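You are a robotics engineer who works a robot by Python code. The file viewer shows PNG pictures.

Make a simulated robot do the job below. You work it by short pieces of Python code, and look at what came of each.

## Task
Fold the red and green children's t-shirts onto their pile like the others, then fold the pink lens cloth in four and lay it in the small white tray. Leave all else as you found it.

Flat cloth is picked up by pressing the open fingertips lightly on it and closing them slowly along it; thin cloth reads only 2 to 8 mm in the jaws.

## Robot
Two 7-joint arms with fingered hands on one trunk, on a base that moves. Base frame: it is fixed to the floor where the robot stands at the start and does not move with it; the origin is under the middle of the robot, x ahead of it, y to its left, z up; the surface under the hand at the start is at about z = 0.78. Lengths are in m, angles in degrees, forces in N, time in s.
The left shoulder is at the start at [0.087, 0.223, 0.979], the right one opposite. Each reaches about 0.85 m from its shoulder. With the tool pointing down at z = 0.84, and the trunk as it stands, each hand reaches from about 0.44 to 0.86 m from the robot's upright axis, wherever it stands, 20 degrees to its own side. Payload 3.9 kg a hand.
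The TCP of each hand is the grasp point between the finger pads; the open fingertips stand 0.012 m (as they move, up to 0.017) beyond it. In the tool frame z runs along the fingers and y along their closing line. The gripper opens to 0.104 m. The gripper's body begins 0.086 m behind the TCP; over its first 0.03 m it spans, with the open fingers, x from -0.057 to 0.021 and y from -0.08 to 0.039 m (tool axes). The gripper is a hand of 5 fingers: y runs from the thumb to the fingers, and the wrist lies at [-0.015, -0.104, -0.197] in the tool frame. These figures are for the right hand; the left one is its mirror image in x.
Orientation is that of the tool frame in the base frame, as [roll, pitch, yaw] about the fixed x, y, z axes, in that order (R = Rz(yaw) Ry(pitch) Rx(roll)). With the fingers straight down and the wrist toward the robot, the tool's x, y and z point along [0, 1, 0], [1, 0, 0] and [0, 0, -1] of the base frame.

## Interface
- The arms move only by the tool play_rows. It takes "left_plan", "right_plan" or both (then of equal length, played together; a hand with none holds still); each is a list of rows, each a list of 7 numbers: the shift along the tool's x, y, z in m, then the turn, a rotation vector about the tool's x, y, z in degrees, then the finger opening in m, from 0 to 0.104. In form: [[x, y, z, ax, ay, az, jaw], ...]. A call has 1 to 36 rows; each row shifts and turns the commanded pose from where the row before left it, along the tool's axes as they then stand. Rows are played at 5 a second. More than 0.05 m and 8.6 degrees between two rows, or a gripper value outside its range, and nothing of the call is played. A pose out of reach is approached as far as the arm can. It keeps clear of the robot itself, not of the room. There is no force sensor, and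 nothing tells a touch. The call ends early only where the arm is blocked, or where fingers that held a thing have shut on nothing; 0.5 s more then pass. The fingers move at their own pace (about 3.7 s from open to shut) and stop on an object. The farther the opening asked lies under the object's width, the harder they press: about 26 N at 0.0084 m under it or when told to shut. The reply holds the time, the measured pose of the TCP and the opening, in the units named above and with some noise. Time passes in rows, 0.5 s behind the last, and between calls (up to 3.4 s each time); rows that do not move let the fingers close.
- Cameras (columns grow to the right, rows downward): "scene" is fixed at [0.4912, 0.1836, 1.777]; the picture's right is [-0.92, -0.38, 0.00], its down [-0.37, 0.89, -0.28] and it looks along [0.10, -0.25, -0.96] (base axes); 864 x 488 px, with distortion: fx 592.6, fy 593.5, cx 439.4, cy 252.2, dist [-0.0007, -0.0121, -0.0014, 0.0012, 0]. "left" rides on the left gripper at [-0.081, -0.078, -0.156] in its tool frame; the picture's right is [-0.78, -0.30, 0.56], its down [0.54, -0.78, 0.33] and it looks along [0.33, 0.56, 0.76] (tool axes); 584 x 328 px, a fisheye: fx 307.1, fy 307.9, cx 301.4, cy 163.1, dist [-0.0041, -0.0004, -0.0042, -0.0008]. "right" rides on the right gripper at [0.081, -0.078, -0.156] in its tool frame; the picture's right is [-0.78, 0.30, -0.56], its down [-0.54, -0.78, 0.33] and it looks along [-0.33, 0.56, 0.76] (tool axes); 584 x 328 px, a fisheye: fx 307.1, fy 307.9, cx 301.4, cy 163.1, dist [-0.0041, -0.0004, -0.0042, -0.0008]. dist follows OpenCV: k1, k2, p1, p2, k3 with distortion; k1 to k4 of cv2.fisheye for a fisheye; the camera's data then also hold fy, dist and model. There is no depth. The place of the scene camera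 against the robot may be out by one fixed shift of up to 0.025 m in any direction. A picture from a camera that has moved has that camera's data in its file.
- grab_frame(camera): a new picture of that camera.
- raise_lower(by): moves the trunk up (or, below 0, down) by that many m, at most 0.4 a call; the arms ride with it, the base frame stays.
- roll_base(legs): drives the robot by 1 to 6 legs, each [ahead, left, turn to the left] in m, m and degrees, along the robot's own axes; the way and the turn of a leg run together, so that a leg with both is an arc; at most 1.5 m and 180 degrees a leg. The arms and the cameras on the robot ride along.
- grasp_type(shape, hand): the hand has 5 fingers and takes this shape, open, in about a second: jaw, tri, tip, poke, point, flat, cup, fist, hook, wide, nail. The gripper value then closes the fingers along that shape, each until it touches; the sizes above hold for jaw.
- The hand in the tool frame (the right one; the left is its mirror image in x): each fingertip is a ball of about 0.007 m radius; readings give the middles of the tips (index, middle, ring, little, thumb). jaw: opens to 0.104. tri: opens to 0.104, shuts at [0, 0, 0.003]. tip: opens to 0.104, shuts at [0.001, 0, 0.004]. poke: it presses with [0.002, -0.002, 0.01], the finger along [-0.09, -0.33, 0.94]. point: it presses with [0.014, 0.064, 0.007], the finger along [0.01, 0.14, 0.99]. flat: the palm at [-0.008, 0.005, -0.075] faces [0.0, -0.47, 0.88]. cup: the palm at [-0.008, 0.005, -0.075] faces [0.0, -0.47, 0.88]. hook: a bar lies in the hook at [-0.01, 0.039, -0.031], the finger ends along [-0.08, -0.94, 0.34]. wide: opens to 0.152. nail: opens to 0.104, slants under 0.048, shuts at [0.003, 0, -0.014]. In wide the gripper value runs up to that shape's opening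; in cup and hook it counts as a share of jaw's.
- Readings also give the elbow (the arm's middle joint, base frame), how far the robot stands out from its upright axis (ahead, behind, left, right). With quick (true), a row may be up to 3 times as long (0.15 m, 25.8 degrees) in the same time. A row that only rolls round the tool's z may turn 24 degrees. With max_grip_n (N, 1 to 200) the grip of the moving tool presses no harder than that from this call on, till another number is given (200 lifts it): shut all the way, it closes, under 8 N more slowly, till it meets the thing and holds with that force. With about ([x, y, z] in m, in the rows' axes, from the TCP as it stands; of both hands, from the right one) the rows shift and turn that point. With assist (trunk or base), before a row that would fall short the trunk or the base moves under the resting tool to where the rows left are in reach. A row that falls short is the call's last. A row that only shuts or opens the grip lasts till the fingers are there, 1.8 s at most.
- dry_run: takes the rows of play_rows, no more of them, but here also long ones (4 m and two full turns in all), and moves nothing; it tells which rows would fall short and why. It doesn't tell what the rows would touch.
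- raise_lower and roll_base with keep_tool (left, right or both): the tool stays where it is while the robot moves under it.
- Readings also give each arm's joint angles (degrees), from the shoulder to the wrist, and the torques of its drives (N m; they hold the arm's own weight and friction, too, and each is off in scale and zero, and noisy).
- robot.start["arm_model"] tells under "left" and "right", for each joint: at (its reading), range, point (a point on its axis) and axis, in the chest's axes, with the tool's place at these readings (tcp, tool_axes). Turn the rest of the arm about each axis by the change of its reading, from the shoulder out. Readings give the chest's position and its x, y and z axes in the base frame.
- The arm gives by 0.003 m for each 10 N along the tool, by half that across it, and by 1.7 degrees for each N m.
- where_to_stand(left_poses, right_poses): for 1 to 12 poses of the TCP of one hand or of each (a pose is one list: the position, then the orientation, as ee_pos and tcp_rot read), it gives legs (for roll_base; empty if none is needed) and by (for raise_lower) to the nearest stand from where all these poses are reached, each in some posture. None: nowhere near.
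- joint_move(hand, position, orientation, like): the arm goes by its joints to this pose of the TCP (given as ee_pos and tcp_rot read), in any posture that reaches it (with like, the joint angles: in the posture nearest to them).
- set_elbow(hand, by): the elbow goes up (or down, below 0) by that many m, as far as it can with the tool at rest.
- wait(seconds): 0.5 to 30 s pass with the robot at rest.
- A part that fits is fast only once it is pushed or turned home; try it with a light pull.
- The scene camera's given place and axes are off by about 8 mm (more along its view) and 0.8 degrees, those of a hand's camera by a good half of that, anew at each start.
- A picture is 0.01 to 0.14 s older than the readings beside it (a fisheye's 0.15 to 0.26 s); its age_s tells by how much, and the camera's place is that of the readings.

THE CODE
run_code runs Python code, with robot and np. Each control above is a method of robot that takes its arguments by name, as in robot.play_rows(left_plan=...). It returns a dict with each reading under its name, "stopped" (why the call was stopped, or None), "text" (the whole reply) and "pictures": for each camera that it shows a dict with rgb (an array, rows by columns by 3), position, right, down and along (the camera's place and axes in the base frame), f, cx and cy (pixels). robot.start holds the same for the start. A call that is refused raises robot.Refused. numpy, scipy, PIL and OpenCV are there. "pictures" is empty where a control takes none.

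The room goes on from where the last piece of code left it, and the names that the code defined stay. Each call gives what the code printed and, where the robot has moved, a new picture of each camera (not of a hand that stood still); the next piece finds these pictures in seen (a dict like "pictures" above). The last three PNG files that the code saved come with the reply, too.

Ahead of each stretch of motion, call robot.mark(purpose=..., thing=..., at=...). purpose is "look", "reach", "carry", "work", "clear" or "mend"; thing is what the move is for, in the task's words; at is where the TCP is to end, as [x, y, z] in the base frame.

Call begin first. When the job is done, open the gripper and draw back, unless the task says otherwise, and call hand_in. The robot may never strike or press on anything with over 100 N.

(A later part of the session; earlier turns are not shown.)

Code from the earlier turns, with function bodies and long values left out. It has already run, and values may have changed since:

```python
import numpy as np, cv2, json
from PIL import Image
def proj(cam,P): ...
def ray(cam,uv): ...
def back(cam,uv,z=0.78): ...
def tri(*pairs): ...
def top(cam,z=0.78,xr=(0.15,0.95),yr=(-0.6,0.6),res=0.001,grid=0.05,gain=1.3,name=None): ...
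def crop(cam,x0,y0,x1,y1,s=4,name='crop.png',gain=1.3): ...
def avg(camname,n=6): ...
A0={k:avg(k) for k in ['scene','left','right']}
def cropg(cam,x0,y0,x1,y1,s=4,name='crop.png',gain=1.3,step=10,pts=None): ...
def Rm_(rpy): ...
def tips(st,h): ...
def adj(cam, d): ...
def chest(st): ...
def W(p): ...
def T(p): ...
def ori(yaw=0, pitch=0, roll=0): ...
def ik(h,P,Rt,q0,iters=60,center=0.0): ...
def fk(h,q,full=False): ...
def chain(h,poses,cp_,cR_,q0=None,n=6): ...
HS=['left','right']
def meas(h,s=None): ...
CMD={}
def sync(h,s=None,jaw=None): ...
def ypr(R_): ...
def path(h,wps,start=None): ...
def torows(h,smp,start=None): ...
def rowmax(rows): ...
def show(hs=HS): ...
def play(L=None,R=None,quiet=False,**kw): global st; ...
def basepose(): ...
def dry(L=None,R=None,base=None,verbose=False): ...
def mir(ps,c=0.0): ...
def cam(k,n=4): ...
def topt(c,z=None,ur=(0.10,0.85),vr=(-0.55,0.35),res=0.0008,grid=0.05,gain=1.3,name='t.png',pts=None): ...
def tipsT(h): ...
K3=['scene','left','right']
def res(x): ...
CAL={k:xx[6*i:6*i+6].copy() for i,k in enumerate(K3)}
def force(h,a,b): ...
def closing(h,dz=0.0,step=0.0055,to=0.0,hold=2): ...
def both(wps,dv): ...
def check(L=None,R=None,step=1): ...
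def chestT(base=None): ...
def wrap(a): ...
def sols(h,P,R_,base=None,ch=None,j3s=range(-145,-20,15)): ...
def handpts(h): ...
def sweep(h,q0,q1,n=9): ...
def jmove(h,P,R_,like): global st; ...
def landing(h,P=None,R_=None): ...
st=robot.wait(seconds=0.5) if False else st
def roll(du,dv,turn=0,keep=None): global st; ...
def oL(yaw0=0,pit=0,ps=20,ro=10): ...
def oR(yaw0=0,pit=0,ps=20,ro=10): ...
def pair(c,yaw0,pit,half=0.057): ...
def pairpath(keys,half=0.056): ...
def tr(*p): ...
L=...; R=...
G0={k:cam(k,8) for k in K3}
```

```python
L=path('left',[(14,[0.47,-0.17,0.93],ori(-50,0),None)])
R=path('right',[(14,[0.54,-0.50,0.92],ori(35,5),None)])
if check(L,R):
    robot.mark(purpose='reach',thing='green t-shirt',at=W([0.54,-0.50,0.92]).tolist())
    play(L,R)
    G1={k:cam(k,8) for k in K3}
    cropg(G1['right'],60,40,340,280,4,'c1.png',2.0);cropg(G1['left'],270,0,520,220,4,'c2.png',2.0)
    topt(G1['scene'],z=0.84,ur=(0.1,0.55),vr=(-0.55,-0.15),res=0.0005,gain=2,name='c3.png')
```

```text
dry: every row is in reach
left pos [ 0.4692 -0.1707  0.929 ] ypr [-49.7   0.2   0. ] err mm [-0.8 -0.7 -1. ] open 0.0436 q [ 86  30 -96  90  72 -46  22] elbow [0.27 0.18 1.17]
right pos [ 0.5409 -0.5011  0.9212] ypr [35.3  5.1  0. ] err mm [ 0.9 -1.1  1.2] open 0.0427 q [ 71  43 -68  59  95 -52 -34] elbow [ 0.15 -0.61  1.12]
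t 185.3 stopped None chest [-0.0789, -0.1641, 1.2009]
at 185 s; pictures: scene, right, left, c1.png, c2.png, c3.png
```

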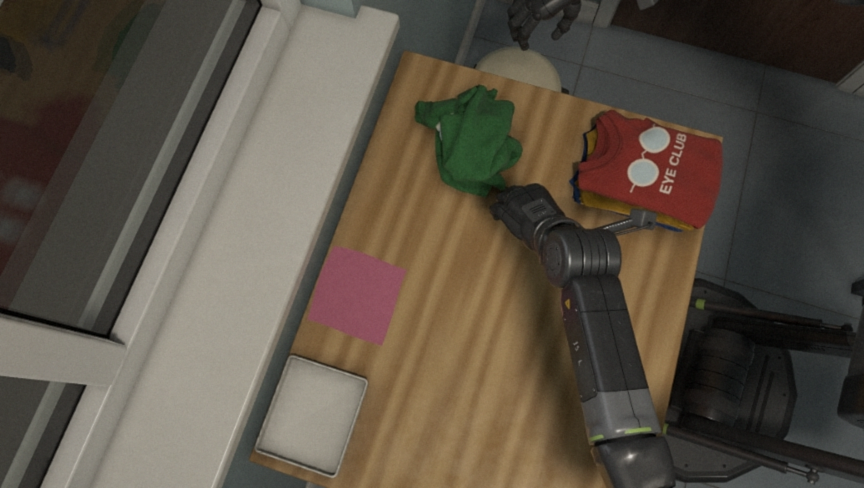

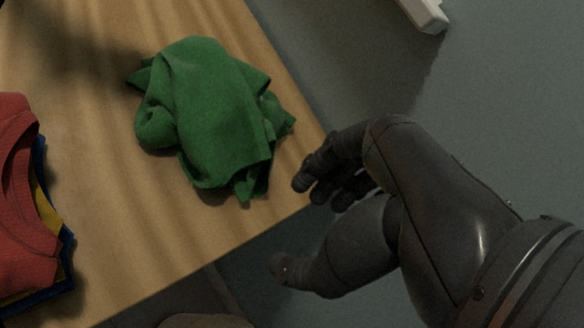

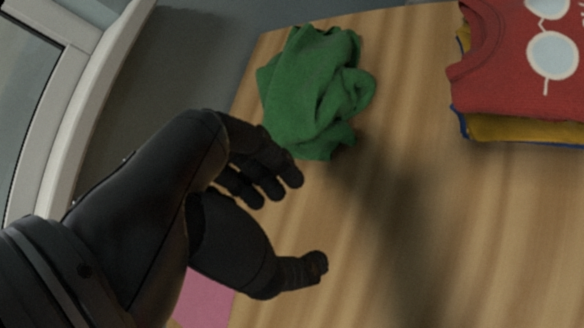

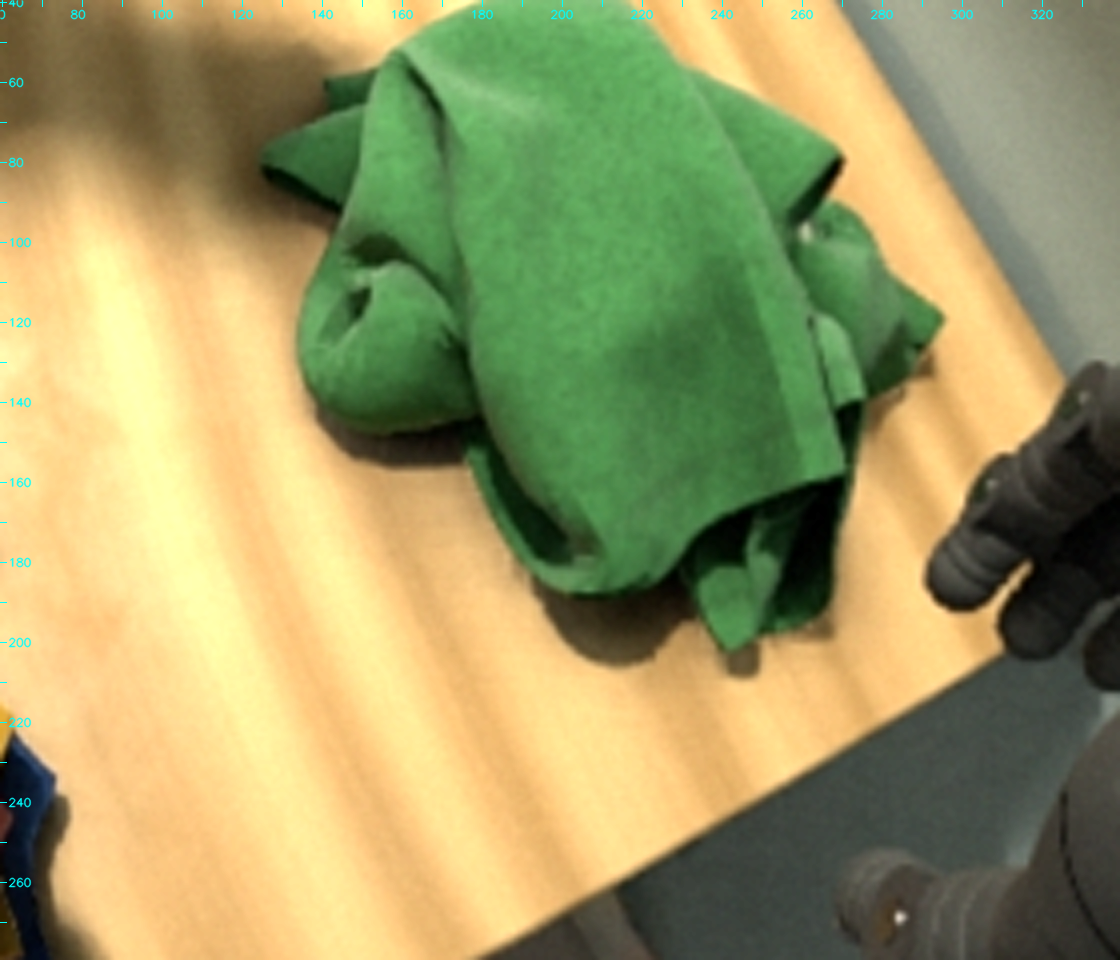

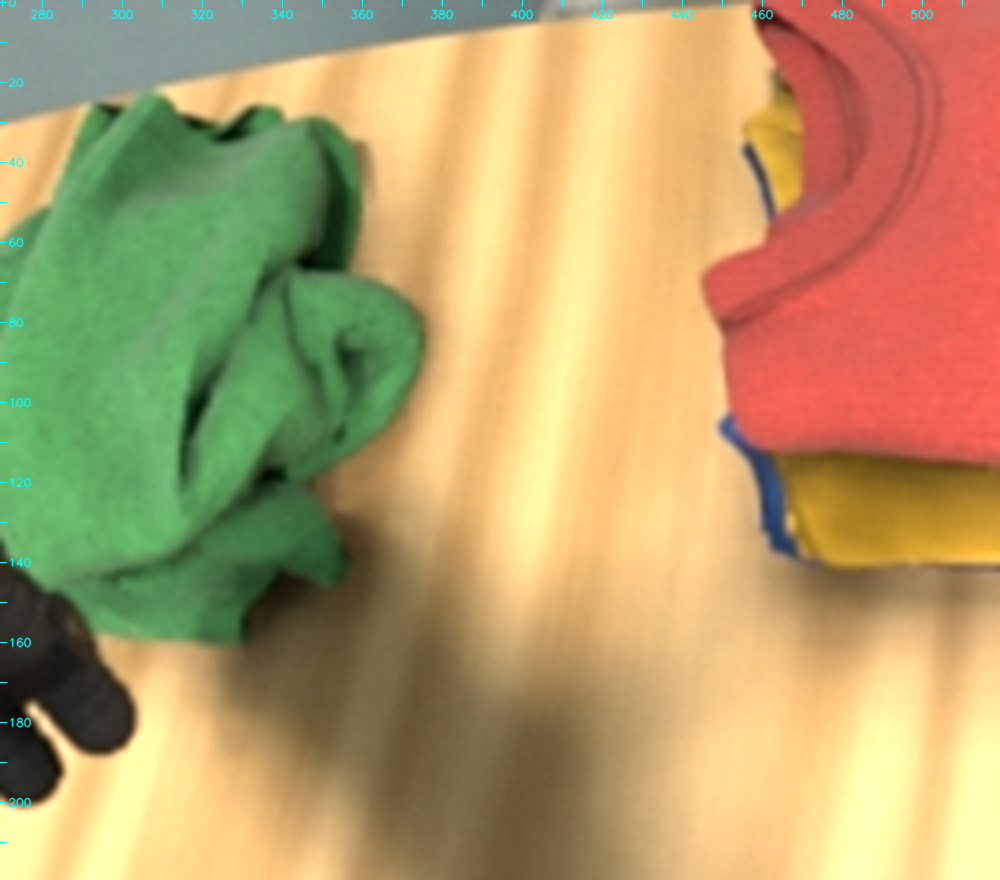

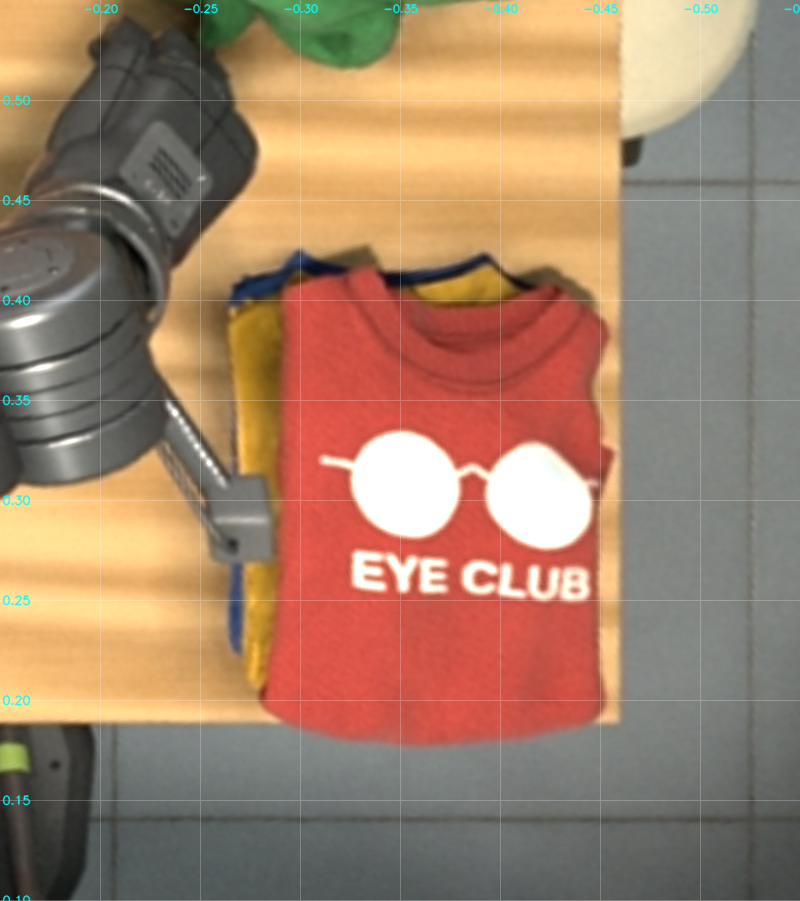

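```python
def enh(cam_,x0,y0,x1,y1,s,name,lo=None,hi=None):
    g=cam_['rgb'][y0:y1,x0:x1,1].astype(np.float32)
    g=cv2.resize(g,None,fx=s,fy=s,interpolation=cv2.INTER_LANCZOS4)
    l=np.log(np.maximum(g,1)+4); b=cv2.GaussianBlur(l,(0,0),3*s)
    o=np.clip(128+(l-b)*330+(b-np.median(b))*70,0,255).astype(np.uint8)
    o=cv2.cvtColor(o,cv2.COLOR_GRAY2RGB)
    for x in range(int(np.ceil(x0/10)*10),x1,10): cv2.putText(o,str(x),(int((x-x0+.5)*s)-12,12),0,0.38,(255,255,0),1,cv2.LINE_AA)
    for y in range(int(np.ceil(y0/10)*10),y1,10): cv2.putText(o,str(y),(2,int((y-y0+.5)*s)+4),0,0.38,(255,255,0),1,cv2.LINE_AA)
    Image.fromarray(o).save(name)
G1['right']=cam('right',20); G1['scene']=cam('scene',16)
enh(G1['right'],170,70,305,215,7,'c1.png'); enh(G1['scene'],408,78,530,202,8,'c2.png')
cropg(G1['right'],170,70,305,215,7,'c3.png',3.0)
tr((G1['right'],(270,157)),(G1['left'],(307,23)),(G1['scene'],(480,86)))
tr((G1['right'],(243,202)),(G1['scene'],(494,89)))
tr((G1['right'],(270,79)),(G1['scene'],(441,116)))
tr((G1['left'],(330,160)),(G1['scene'],(485.5,195.5)))
tr((G1['right'],(161,52)),(G1['left'],(315,130)))
```

```text
[ 0.6199 -0.436   0.8326] [[-1.1, 2.3], [-3.2, 1.7], [1.7, -0.6]]
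[ 0.5987 -0.4614  0.7866] [[2.4, 0.2], [0.7, 1.2]]
[ 0.6698 -0.3489  0.8451] [[-0.0, -0.0], [-0.0, -0.0]]
[ 0.556  -0.2557  0.7782] [[0.0, 0.3], [0.0, -0.2]]
[ 0.5605 -0.2764  0.8221] [[-2.2, 1.5], [-2.6, -0.4]]
at 185 s; pictures: c1.png, c2.png, c3.png
```

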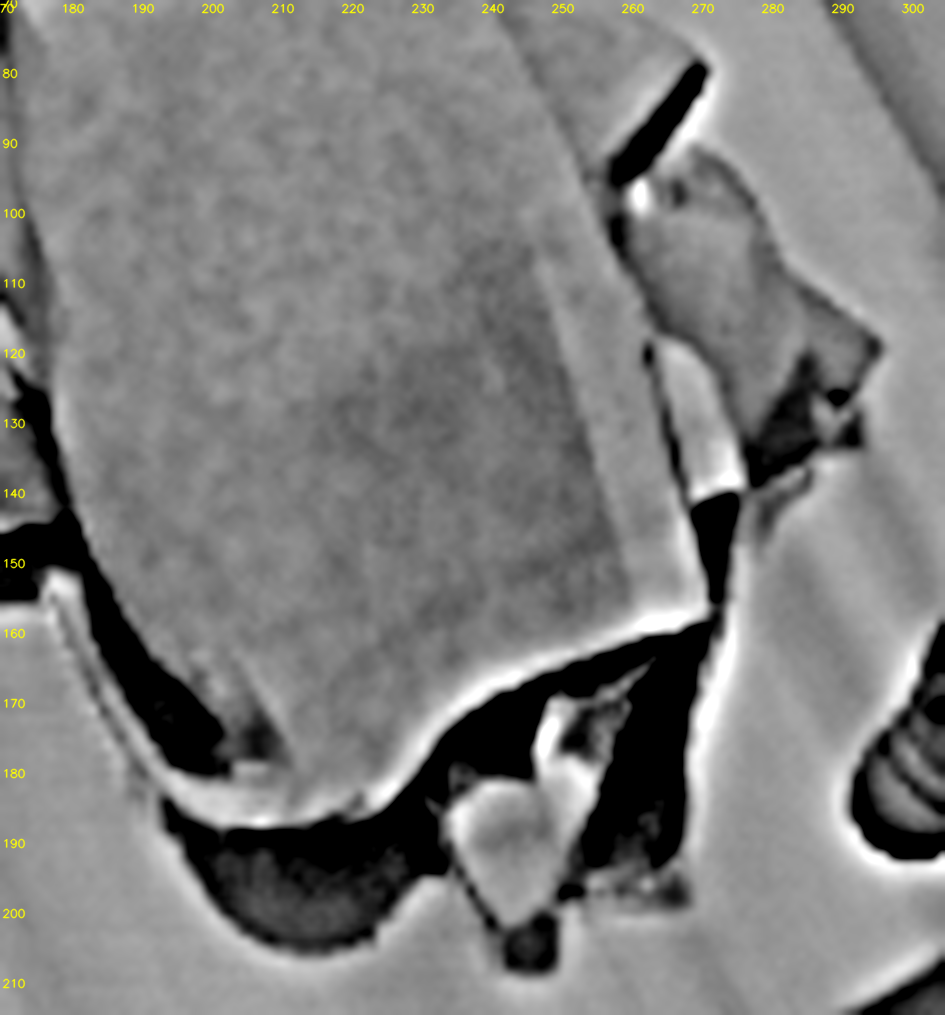

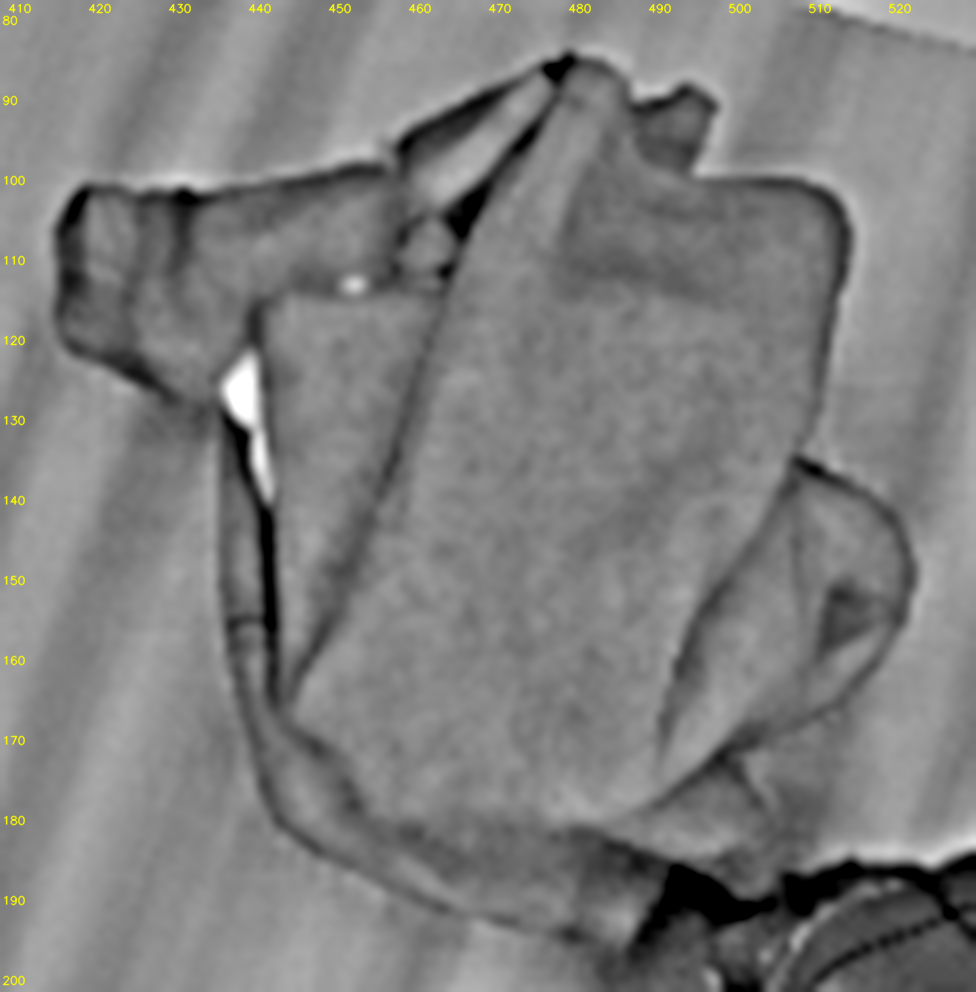

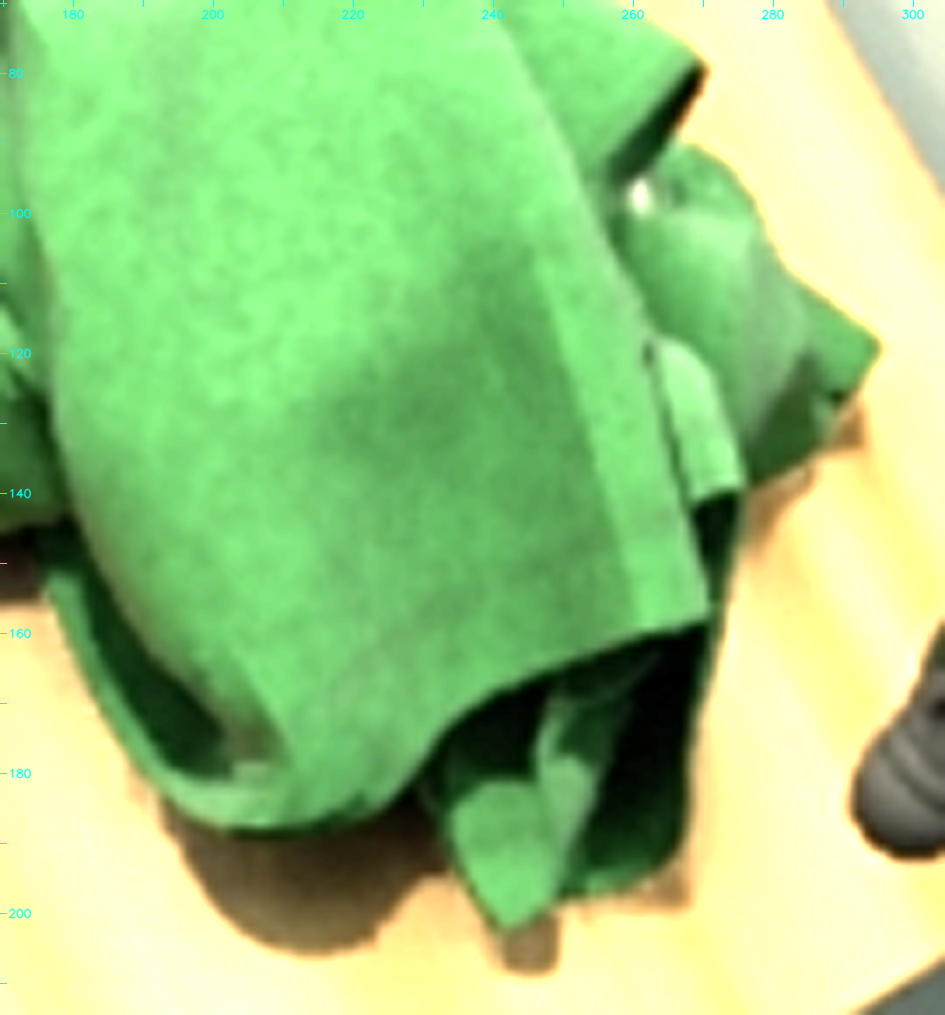

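```python
print('white spot');tr((G1['right'],(261,98)),(G1['scene'],(452,113)))
print('flap meets pleat (hem side)');tr((G1['right'],(256,94)),(G1['scene'],(463,113)))
print('flap meets pleat (side)');tr((G1['right'],(232,57)),(G1['scene'],(444,165)))
print('A with start cam');tr((adj(A0['right'],CAL['right']),(318,131)),(G1['scene'],(441,116)),(G1['right'],(270,79)))
print('collar tip');tr((G1['right'],(295,119)),(G1['scene'],(417,101)))
cropg(G1['right'],215,35,305,135,9,'c1.png',2.6)
for b in [(0.02,-0.11,-5),(0.03,-0.15,-5)]:
    dry(None,[([0.58,-0.38,0.9],ori(-10,-8)),([0.66,-0.345,0.875],ori(-20,-12)),([0.66,-0.345,0.835],ori(-20,-12)),([0.6,-0.33,0.92],ori(-10,-5)),([0.55,-0.2,1.2],ori(10,20)),([0.48,-0.1,1.33],ori(20,30))],base=b)
```

```text
white spot
[ 0.6541 -0.3658  0.8333] [[0.8, 0.1], [0.3, 0.4]]
flap meets pleat (hem side)
[ 0.635  -0.3659  0.8468] [[-1.0, -0.1], [-0.3, -0.5]]
flap meets pleat (side)
[ 0.651  -0.2834  0.8125] [[-9.2, -1.2], [-3.9, -5.5]]
A with start cam
[ 0.6689 -0.3515  0.8512] [[-6.1, 1.1], [0.9, -2.9], [3.1, -1.2]]
collar tip
[ 0.729  -0.3896  0.7957] [[1.1, 0.2], [0.4, 0.8]]
(0.02, -0.11, -5) | every row is in reach
(0.03, -0.15, -5) | every row is in reach
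at 185 s; pictures: scene, c1.png
```

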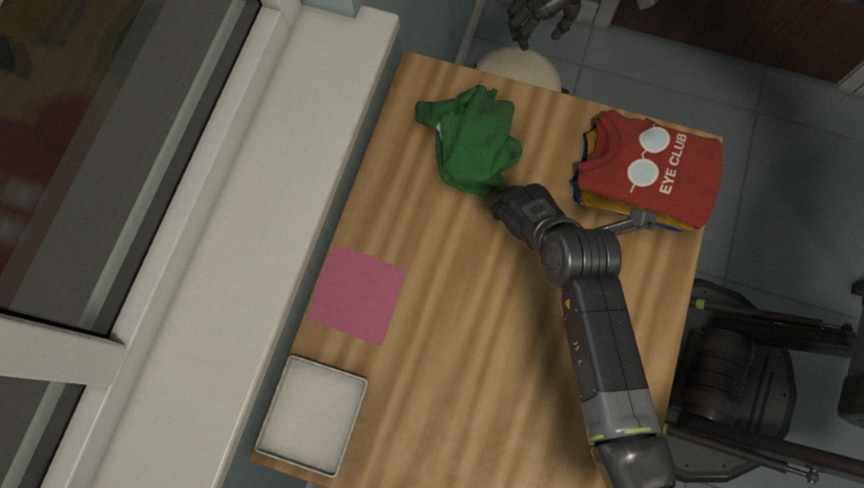

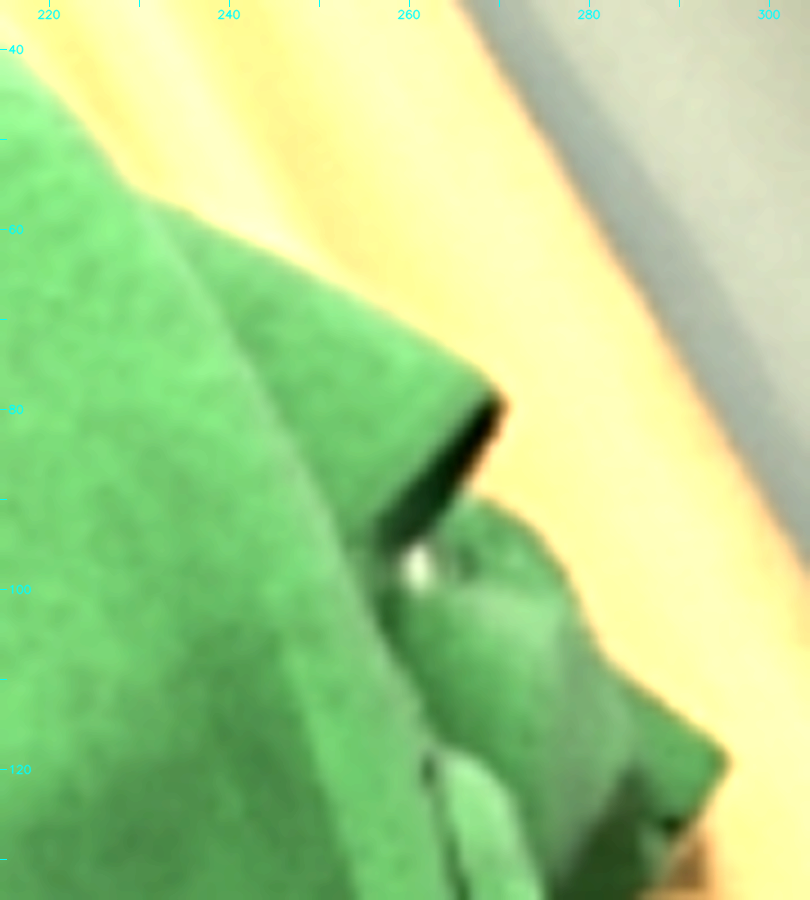

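```python
robot.mark(purpose='reach',thing='green t-shirt (hem corner)',at=W([0.66,-0.337,0.845]).tolist())
roll(0.09,0.045)
for h in HS: CMD[h][2]=0.044
L=path('left',[(11,[0.42,0.08,0.98],ori(-50,15),None)])
R=path('right',[(7,[0.635,-0.36,0.892],ori(22,-10),0.028),(4,[0.655,-0.339,0.875],ori(20,-15),0.026)])
if check(L,R):
    play(L,R)
    G2={k:cam(k,8) for k in K3}
    cropg(G2['right'],170,110,370,310,5,'c1.png',2.6,pts=proj(G2['right'],W(landing('right',[0.661,-0.337,0.845]))))
```

```text
base [ 0.016 -0.113  0.   ] -5.1 None
dry: every row is in reach
left pos [0.4203 0.0809 0.9794] ypr [-50.2  15.2   0.1] err mm [ 0.3  0.9 -0.6] open 0.0437 q [ 84  85 -95 130  79 -29   2] elbow [0.13 0.43 1.19]
right pos [ 0.6547 -0.3381  0.8749] ypr [ 20.1 -14.9  -0.2] err mm [-0.3  0.9 -0.1] open 0.0274 q [ 77  17 -78  39  77 -62  -4] elbow [ 0.32 -0.44  1.13]
t 190.5 stopped None chest [0.0051, -0.109, 1.2009]
at 190 s; pictures: scene, right, left, c1.png
```

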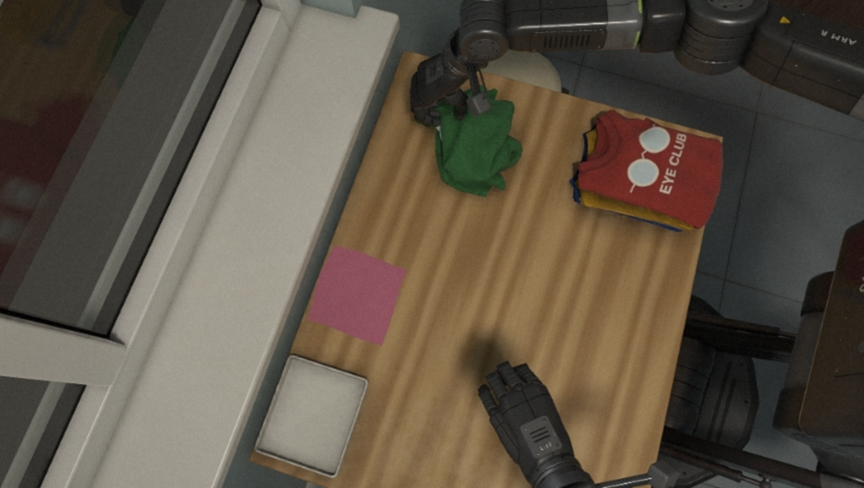

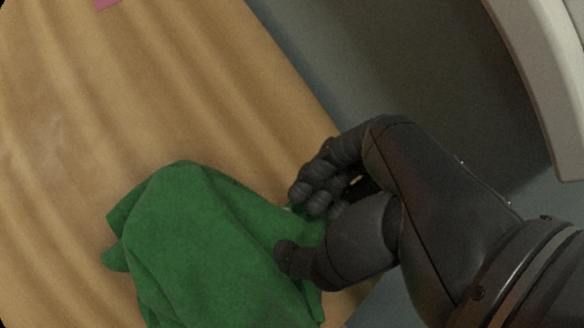

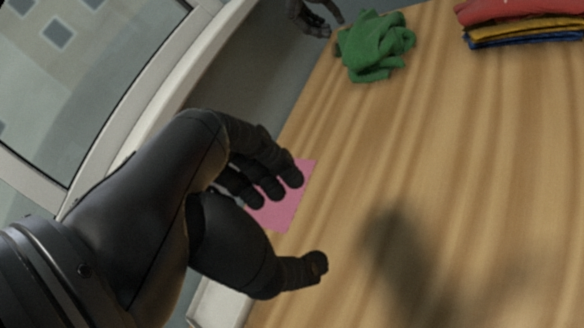

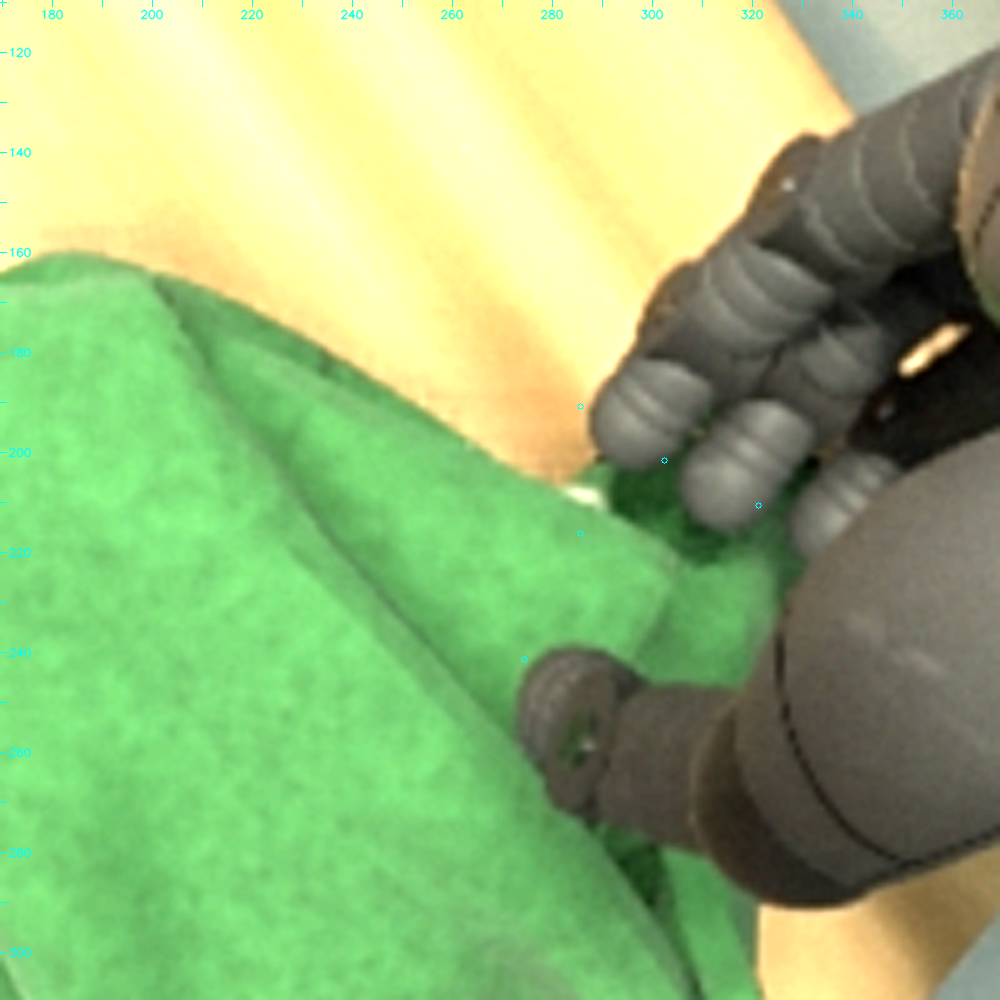

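```python
A=tr((G2['right'],(305,222)),(G1['right'],(270,79)),(G1['scene'],(441,116)))
tr((G2['right'],(286,209)),(G1['scene'],(438,125)))
enh(G2['right'],180,150,340,310,6,'c1.png')
```

```text
[ 0.6696 -0.3495  0.8456] [[-1.2, -1.0], [0.3, 0.1], [0.2, -0.5]]
[ 0.6722 -0.3398  0.8254] [[1.0, 0.0], [0.2, 0.4]]
at 190 s; pictures: c1.png
```

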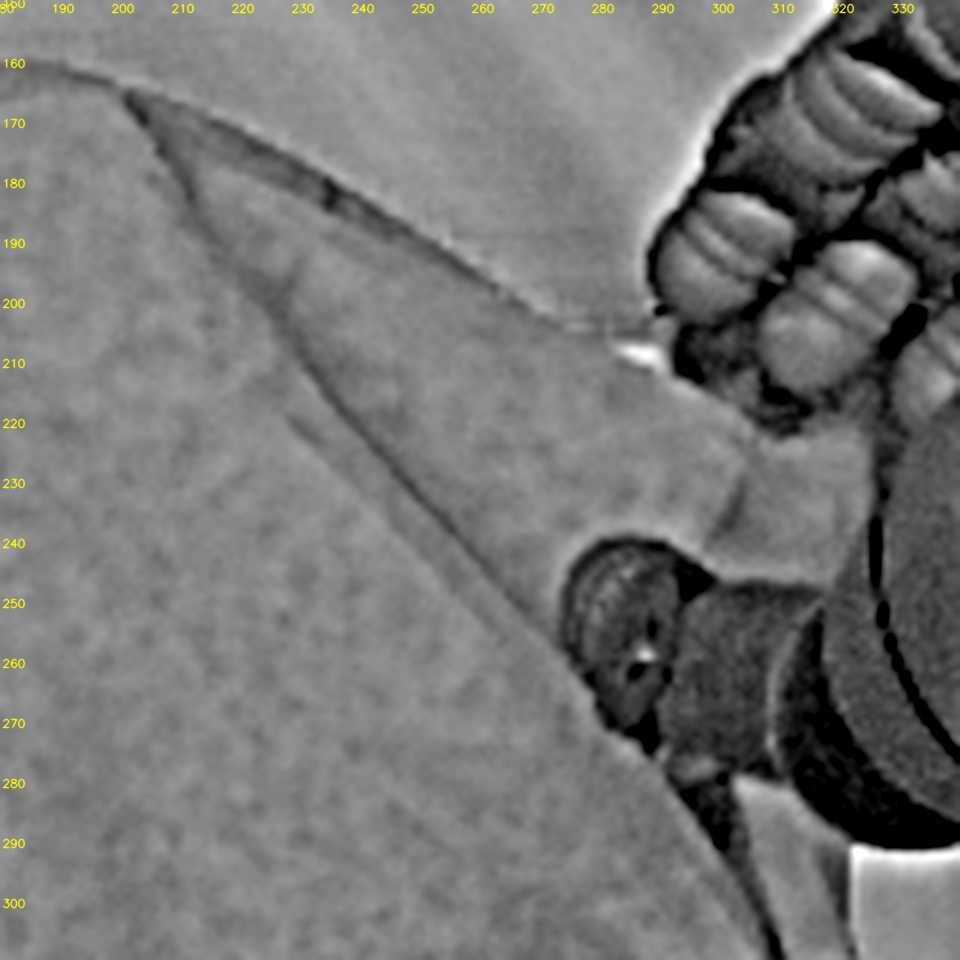

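```python
robot.mark(purpose='work',thing='green t-shirt (pinch the hem corner)',at=W([0.661,-0.335,0.845]).tolist())
R=path('right',[(4,[0.661,-0.335,0.8445],None,None),(6,None,None,0.0),(2,None,None,0.0)])
play(None,R,max_grip_n=14); print(st['right_fingertips'])
c=cam('right',2); cropg(c,170,110,370,310,5,'c1.png',2.6)
if st['right_opening']>0.005:
    robot.mark(purpose='work',thing='green t-shirt (lift it open)',at=W([0.62,-0.32,0.92]).tolist())
    play(None,path('right',[(3,[0.652,-0.333,0.875],None,None),(4,[0.615,-0.31,0.93],ori(20,-5),None)]))
```

```text
right pos [ 0.6609 -0.3348  0.8443] ypr [ 20.  -15.   -0.1] err mm [-0.1  0.2 -0.2] open 0.0074 q [ 75  12 -77  29  78 -59  -9] elbow [ 0.32 -0.41  1.12]
t 194.3 stopped None chest [0.0051, -0.1088, 1.2009]
[[0.006, 0.0101, 0.0044], [-0.0112, 0.0101, 0.003], [-0.0277, 0.0058, -0.0011], [-0.0432, 0.0078, -0.0123], [0.0008, -0.0052, 0.001]]
right pos [ 0.6149 -0.3104  0.93  ] ypr [20.  -5.2  0.1] err mm [-0.1 -0.4  0. ] open 0.0065 q [ 79  32 -80  74  69 -59  19] elbow [ 0.28 -0.52  1.14]
t 196.2 stopped None chest [0.0046, -0.1094, 1.201]
at 196 s; pictures: scene, right, c1.png
```

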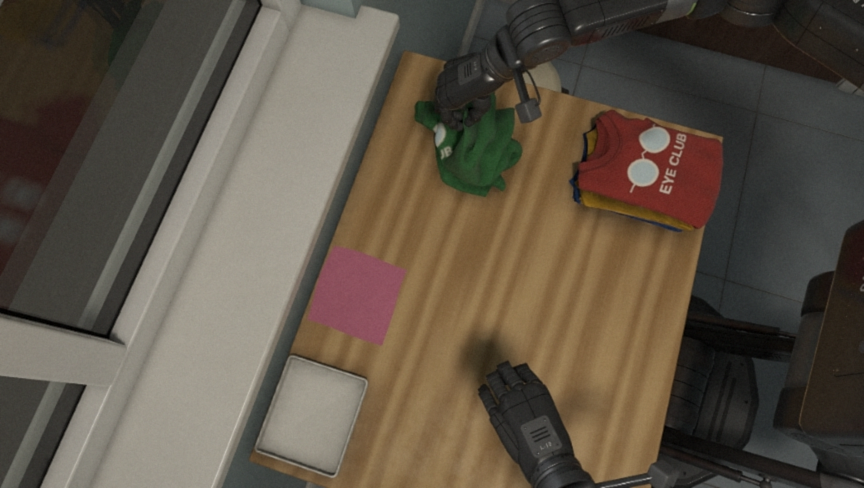

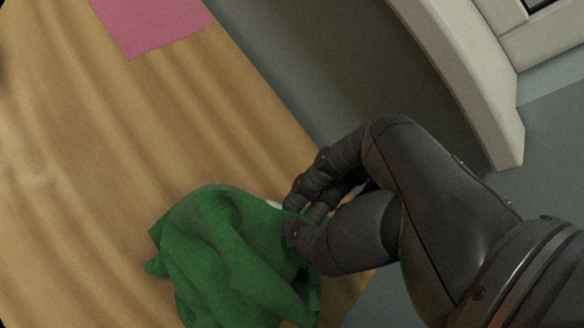

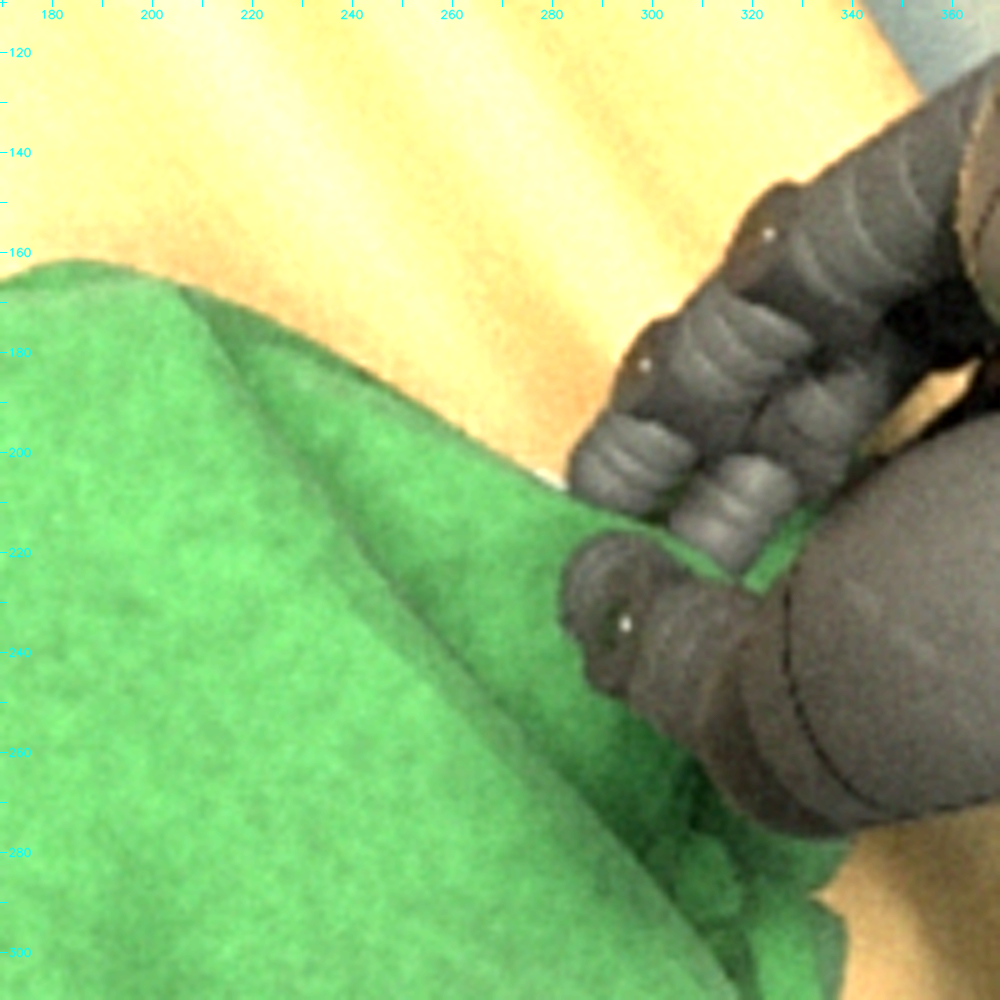

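```python
R=path('right',[(7,[0.56,-0.24,1.10],ori(22,10),None),(7,[0.50,-0.12,1.24],ori(25,25),None)])
L=path('left',[(14,[0.38,0.16,1.0],ori(-55,35),None)])
if check(L,R):
    robot.mark(purpose='work',thing='green t-shirt (lift it open)',at=W([0.50,-0.12,1.24]).tolist())
    play(L,R)
    G3={k:cam(k,4) for k in K3}
```

```text
dry: every row is in reach
left pos [0.3806 0.1603 0.9997] ypr [-54.9  35.1   0.3] err mm [ 0.6  0.3 -0.3] open 0.0437 q [  99  107 -116  124  156  -29  -87] elbow [0.   0.43 1.18]
right pos [ 0.5003 -0.12    1.2395] ypr [25.3 24.9 -0.2] err mm [ 0.3  0.  -0.5] open 0.0046 q [102  26 -69 110  58 -75  56] elbow [ 0.3  -0.49  1.26]
t 200.2 stopped None chest [0.0037, -0.1084, 1.2006]
at 203 s; pictures: scene, right, left
```

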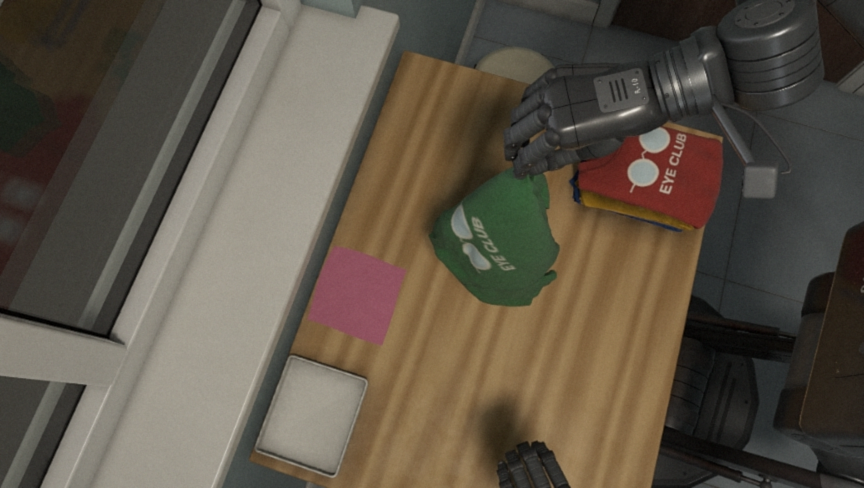

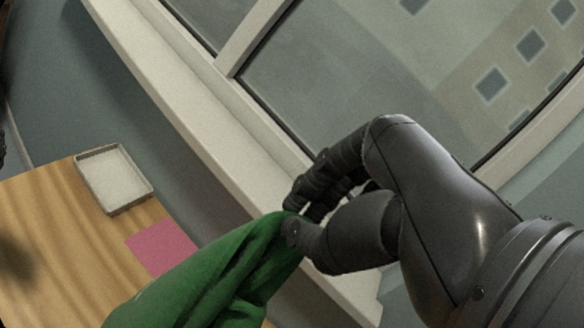

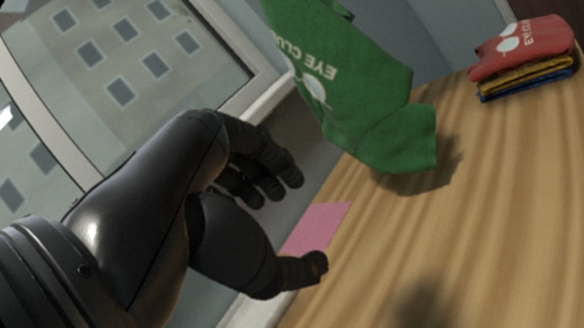

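```python
G3={k:cam(k,10) for k in K3}
cropg(G3['scene'],415,150,580,320,6,'c1.png',2.2);cropg(G3['left'],240,0,470,200,5,'c2.png',2.4);cropg(G3['right'],90,180,340,328,5,'c3.png',2.6)
tr((G3['scene'],(506,267)),(G3['left'],(333,72)))
```

```text
[ 0.4881 -0.0737  1.018 ] [[2.6, -1.3], [-1.9, 2.2]]
at 205 s; pictures: c1.png, c2.png, c3.png
```

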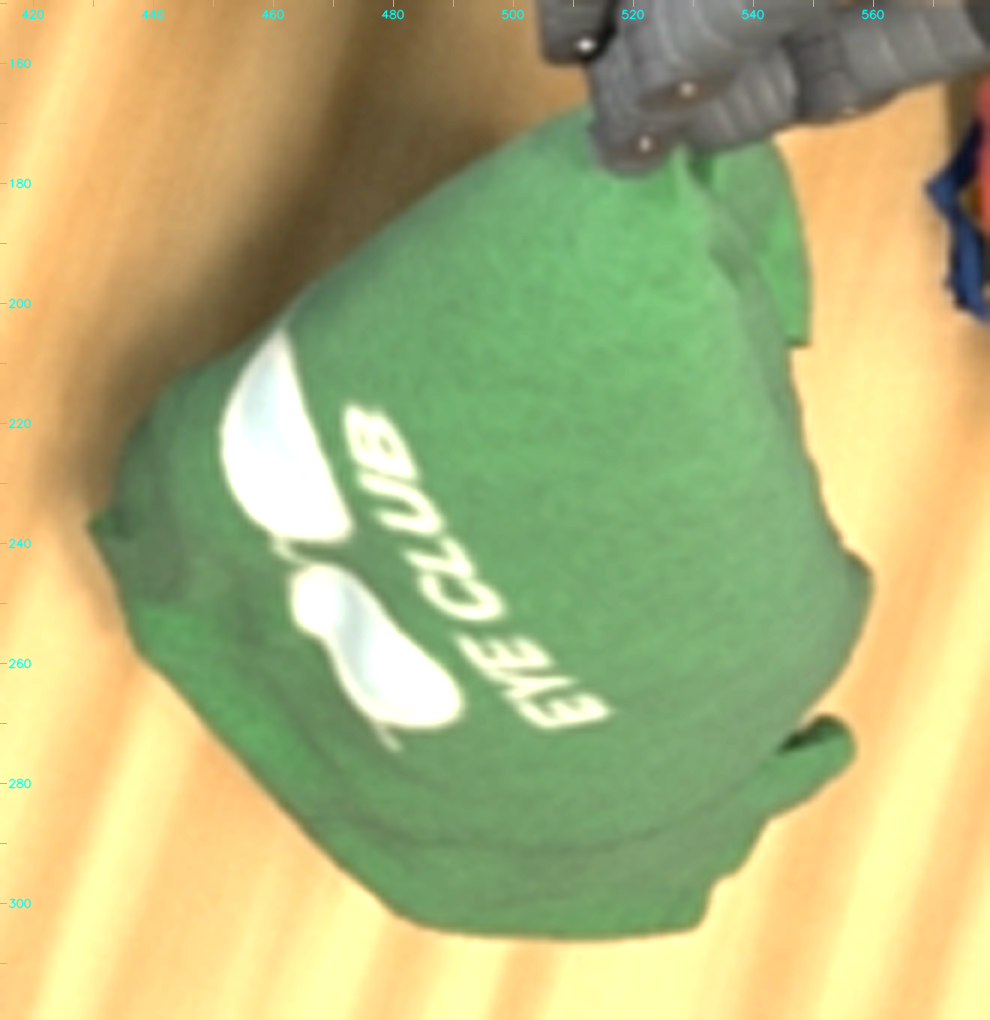

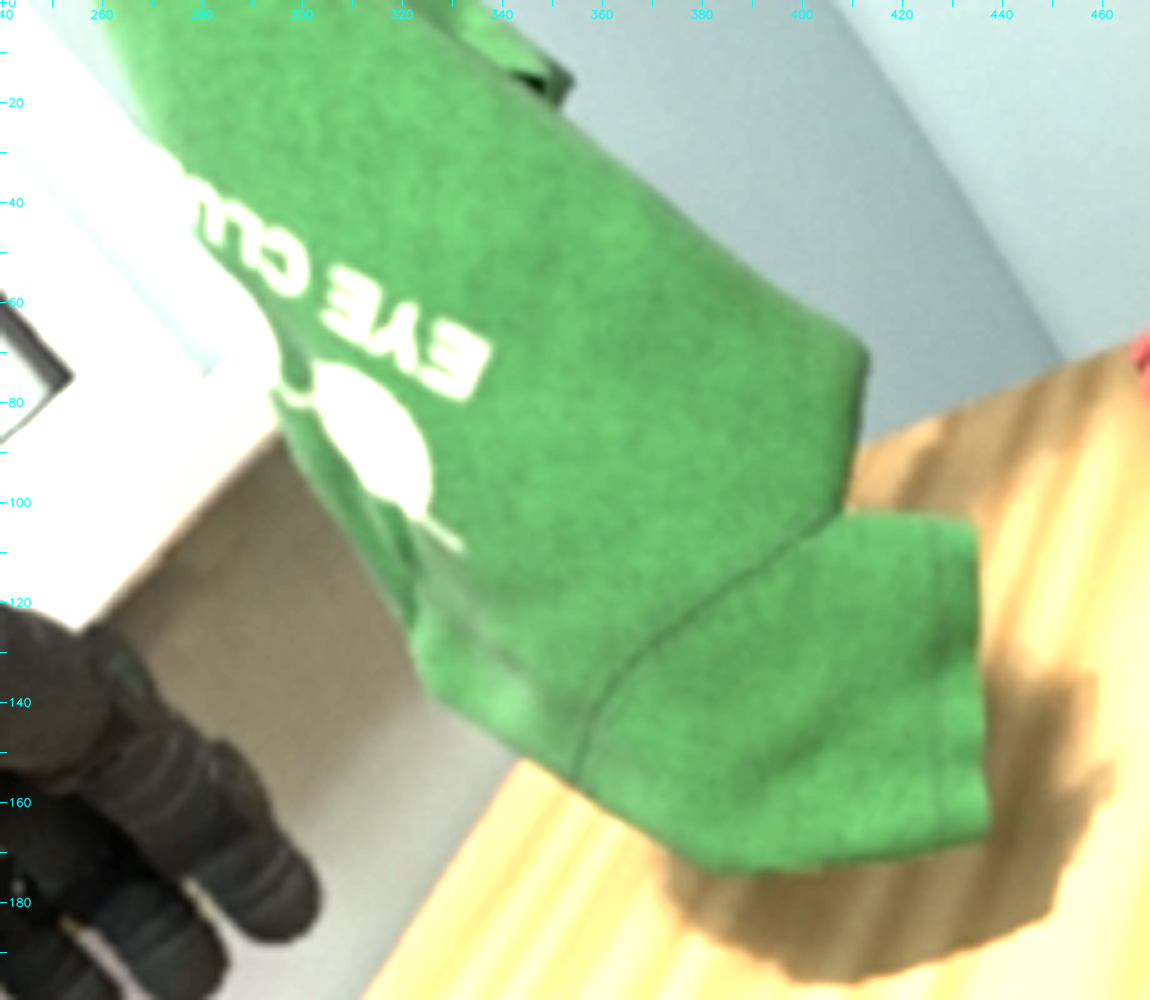

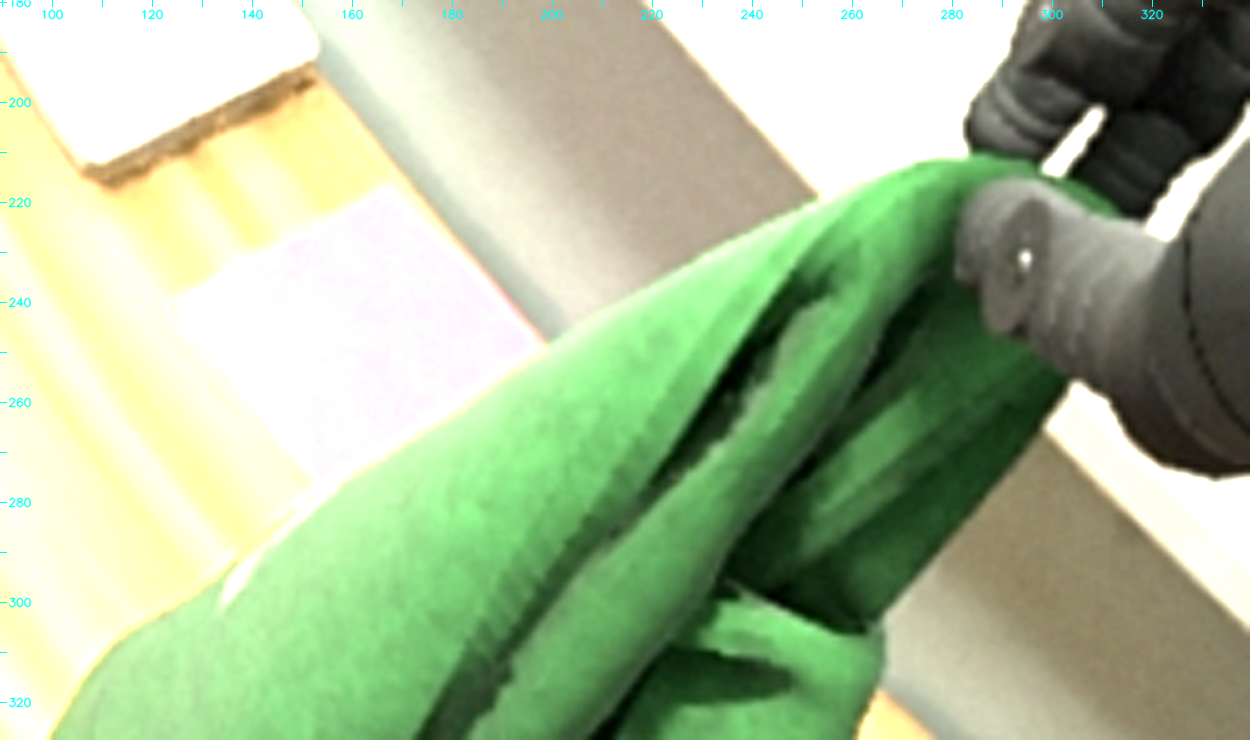

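```python
tr((G3['scene'],(531,303)),(G3['left'],(437,166)))
tr((G3['scene'],(555,272)),(G3['left'],(435,103)))
tr((G3['scene'],(560,246)),(G3['left'],(413,70)))
tr((G3['scene'],(549,207)),(G3['left'],(354,16)))
tr((G3['scene'],(481,302)),(G3['left'],(382,173)))
for y,pit in [(115,25),(115,5),(140,5),(140,-20),(160,-30)]:
    print(y,pit)
    dry(None,[([0.52,-0.08,1.25],ori(70,(25+pit)/2)),([0.55,-0.02,1.25],ori(y,pit)),([0.4,-0.04,1.05],ori(y,pit)),([0.22,-0.08,0.83],ori(y,pit))])
```

```text
[ 0.4308 -0.0764  0.8318] [[-0.3, 0.2], [0.3, -0.3]]
[ 0.4108 -0.1204  0.9019] [[2.4, -0.8], [-1.8, 2.0]]
[ 0.4216 -0.144   0.9516] [[0.5, -0.2], [-0.4, 0.4]]
[ 0.4579 -0.1559  1.058 ] [[2.3, -0.7], [-1.3, 1.7]]
[ 0.507  -0.0505  0.8582] [[1.3, -0.9], [-1.1, 1.3]]
115 25
None | right hand would fall short: row 2, 3 (row 2: the arm is stretched; short by 0.016 m and 10.0 degrees; another posture of the arm reaches the last pose; with assist the robot looks for a place from which the rows are in reach)
115 5
None | right hand would fall short: row 2, 3 (row 2: the arm is stretched; short by 0.022 m and 15.0 degrees; another posture of the arm reaches the last pose; with assist the robot looks for a place from which the rows are in reach)
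140 5
None | right hand would fall short: row 2, 3 (row 2: the arm is stretched; short by 0.033 m and 34.0 degrees; another posture of the arm reaches the last pose; with assist the robot looks for a place from which the rows are in reach)
140 -20
None | right hand would fall short: row 2, 3 (row 2: joint 2, 4 at its end (1 is at the shoulder); short by 0.037 m and 39.0 degrees; another posture of the arm reaches the last pose; with assist the robot looks for a place from which th
160 -30
None | right hand would fall short: row 2, 3 (row 2: the arm is stretched; short by 0.041 m and 56.0 degrees; another posture of the arm reaches the last pose; with assist the robot looks for a place from which the rows are in reach)
at 205 s; pictures: scene
```

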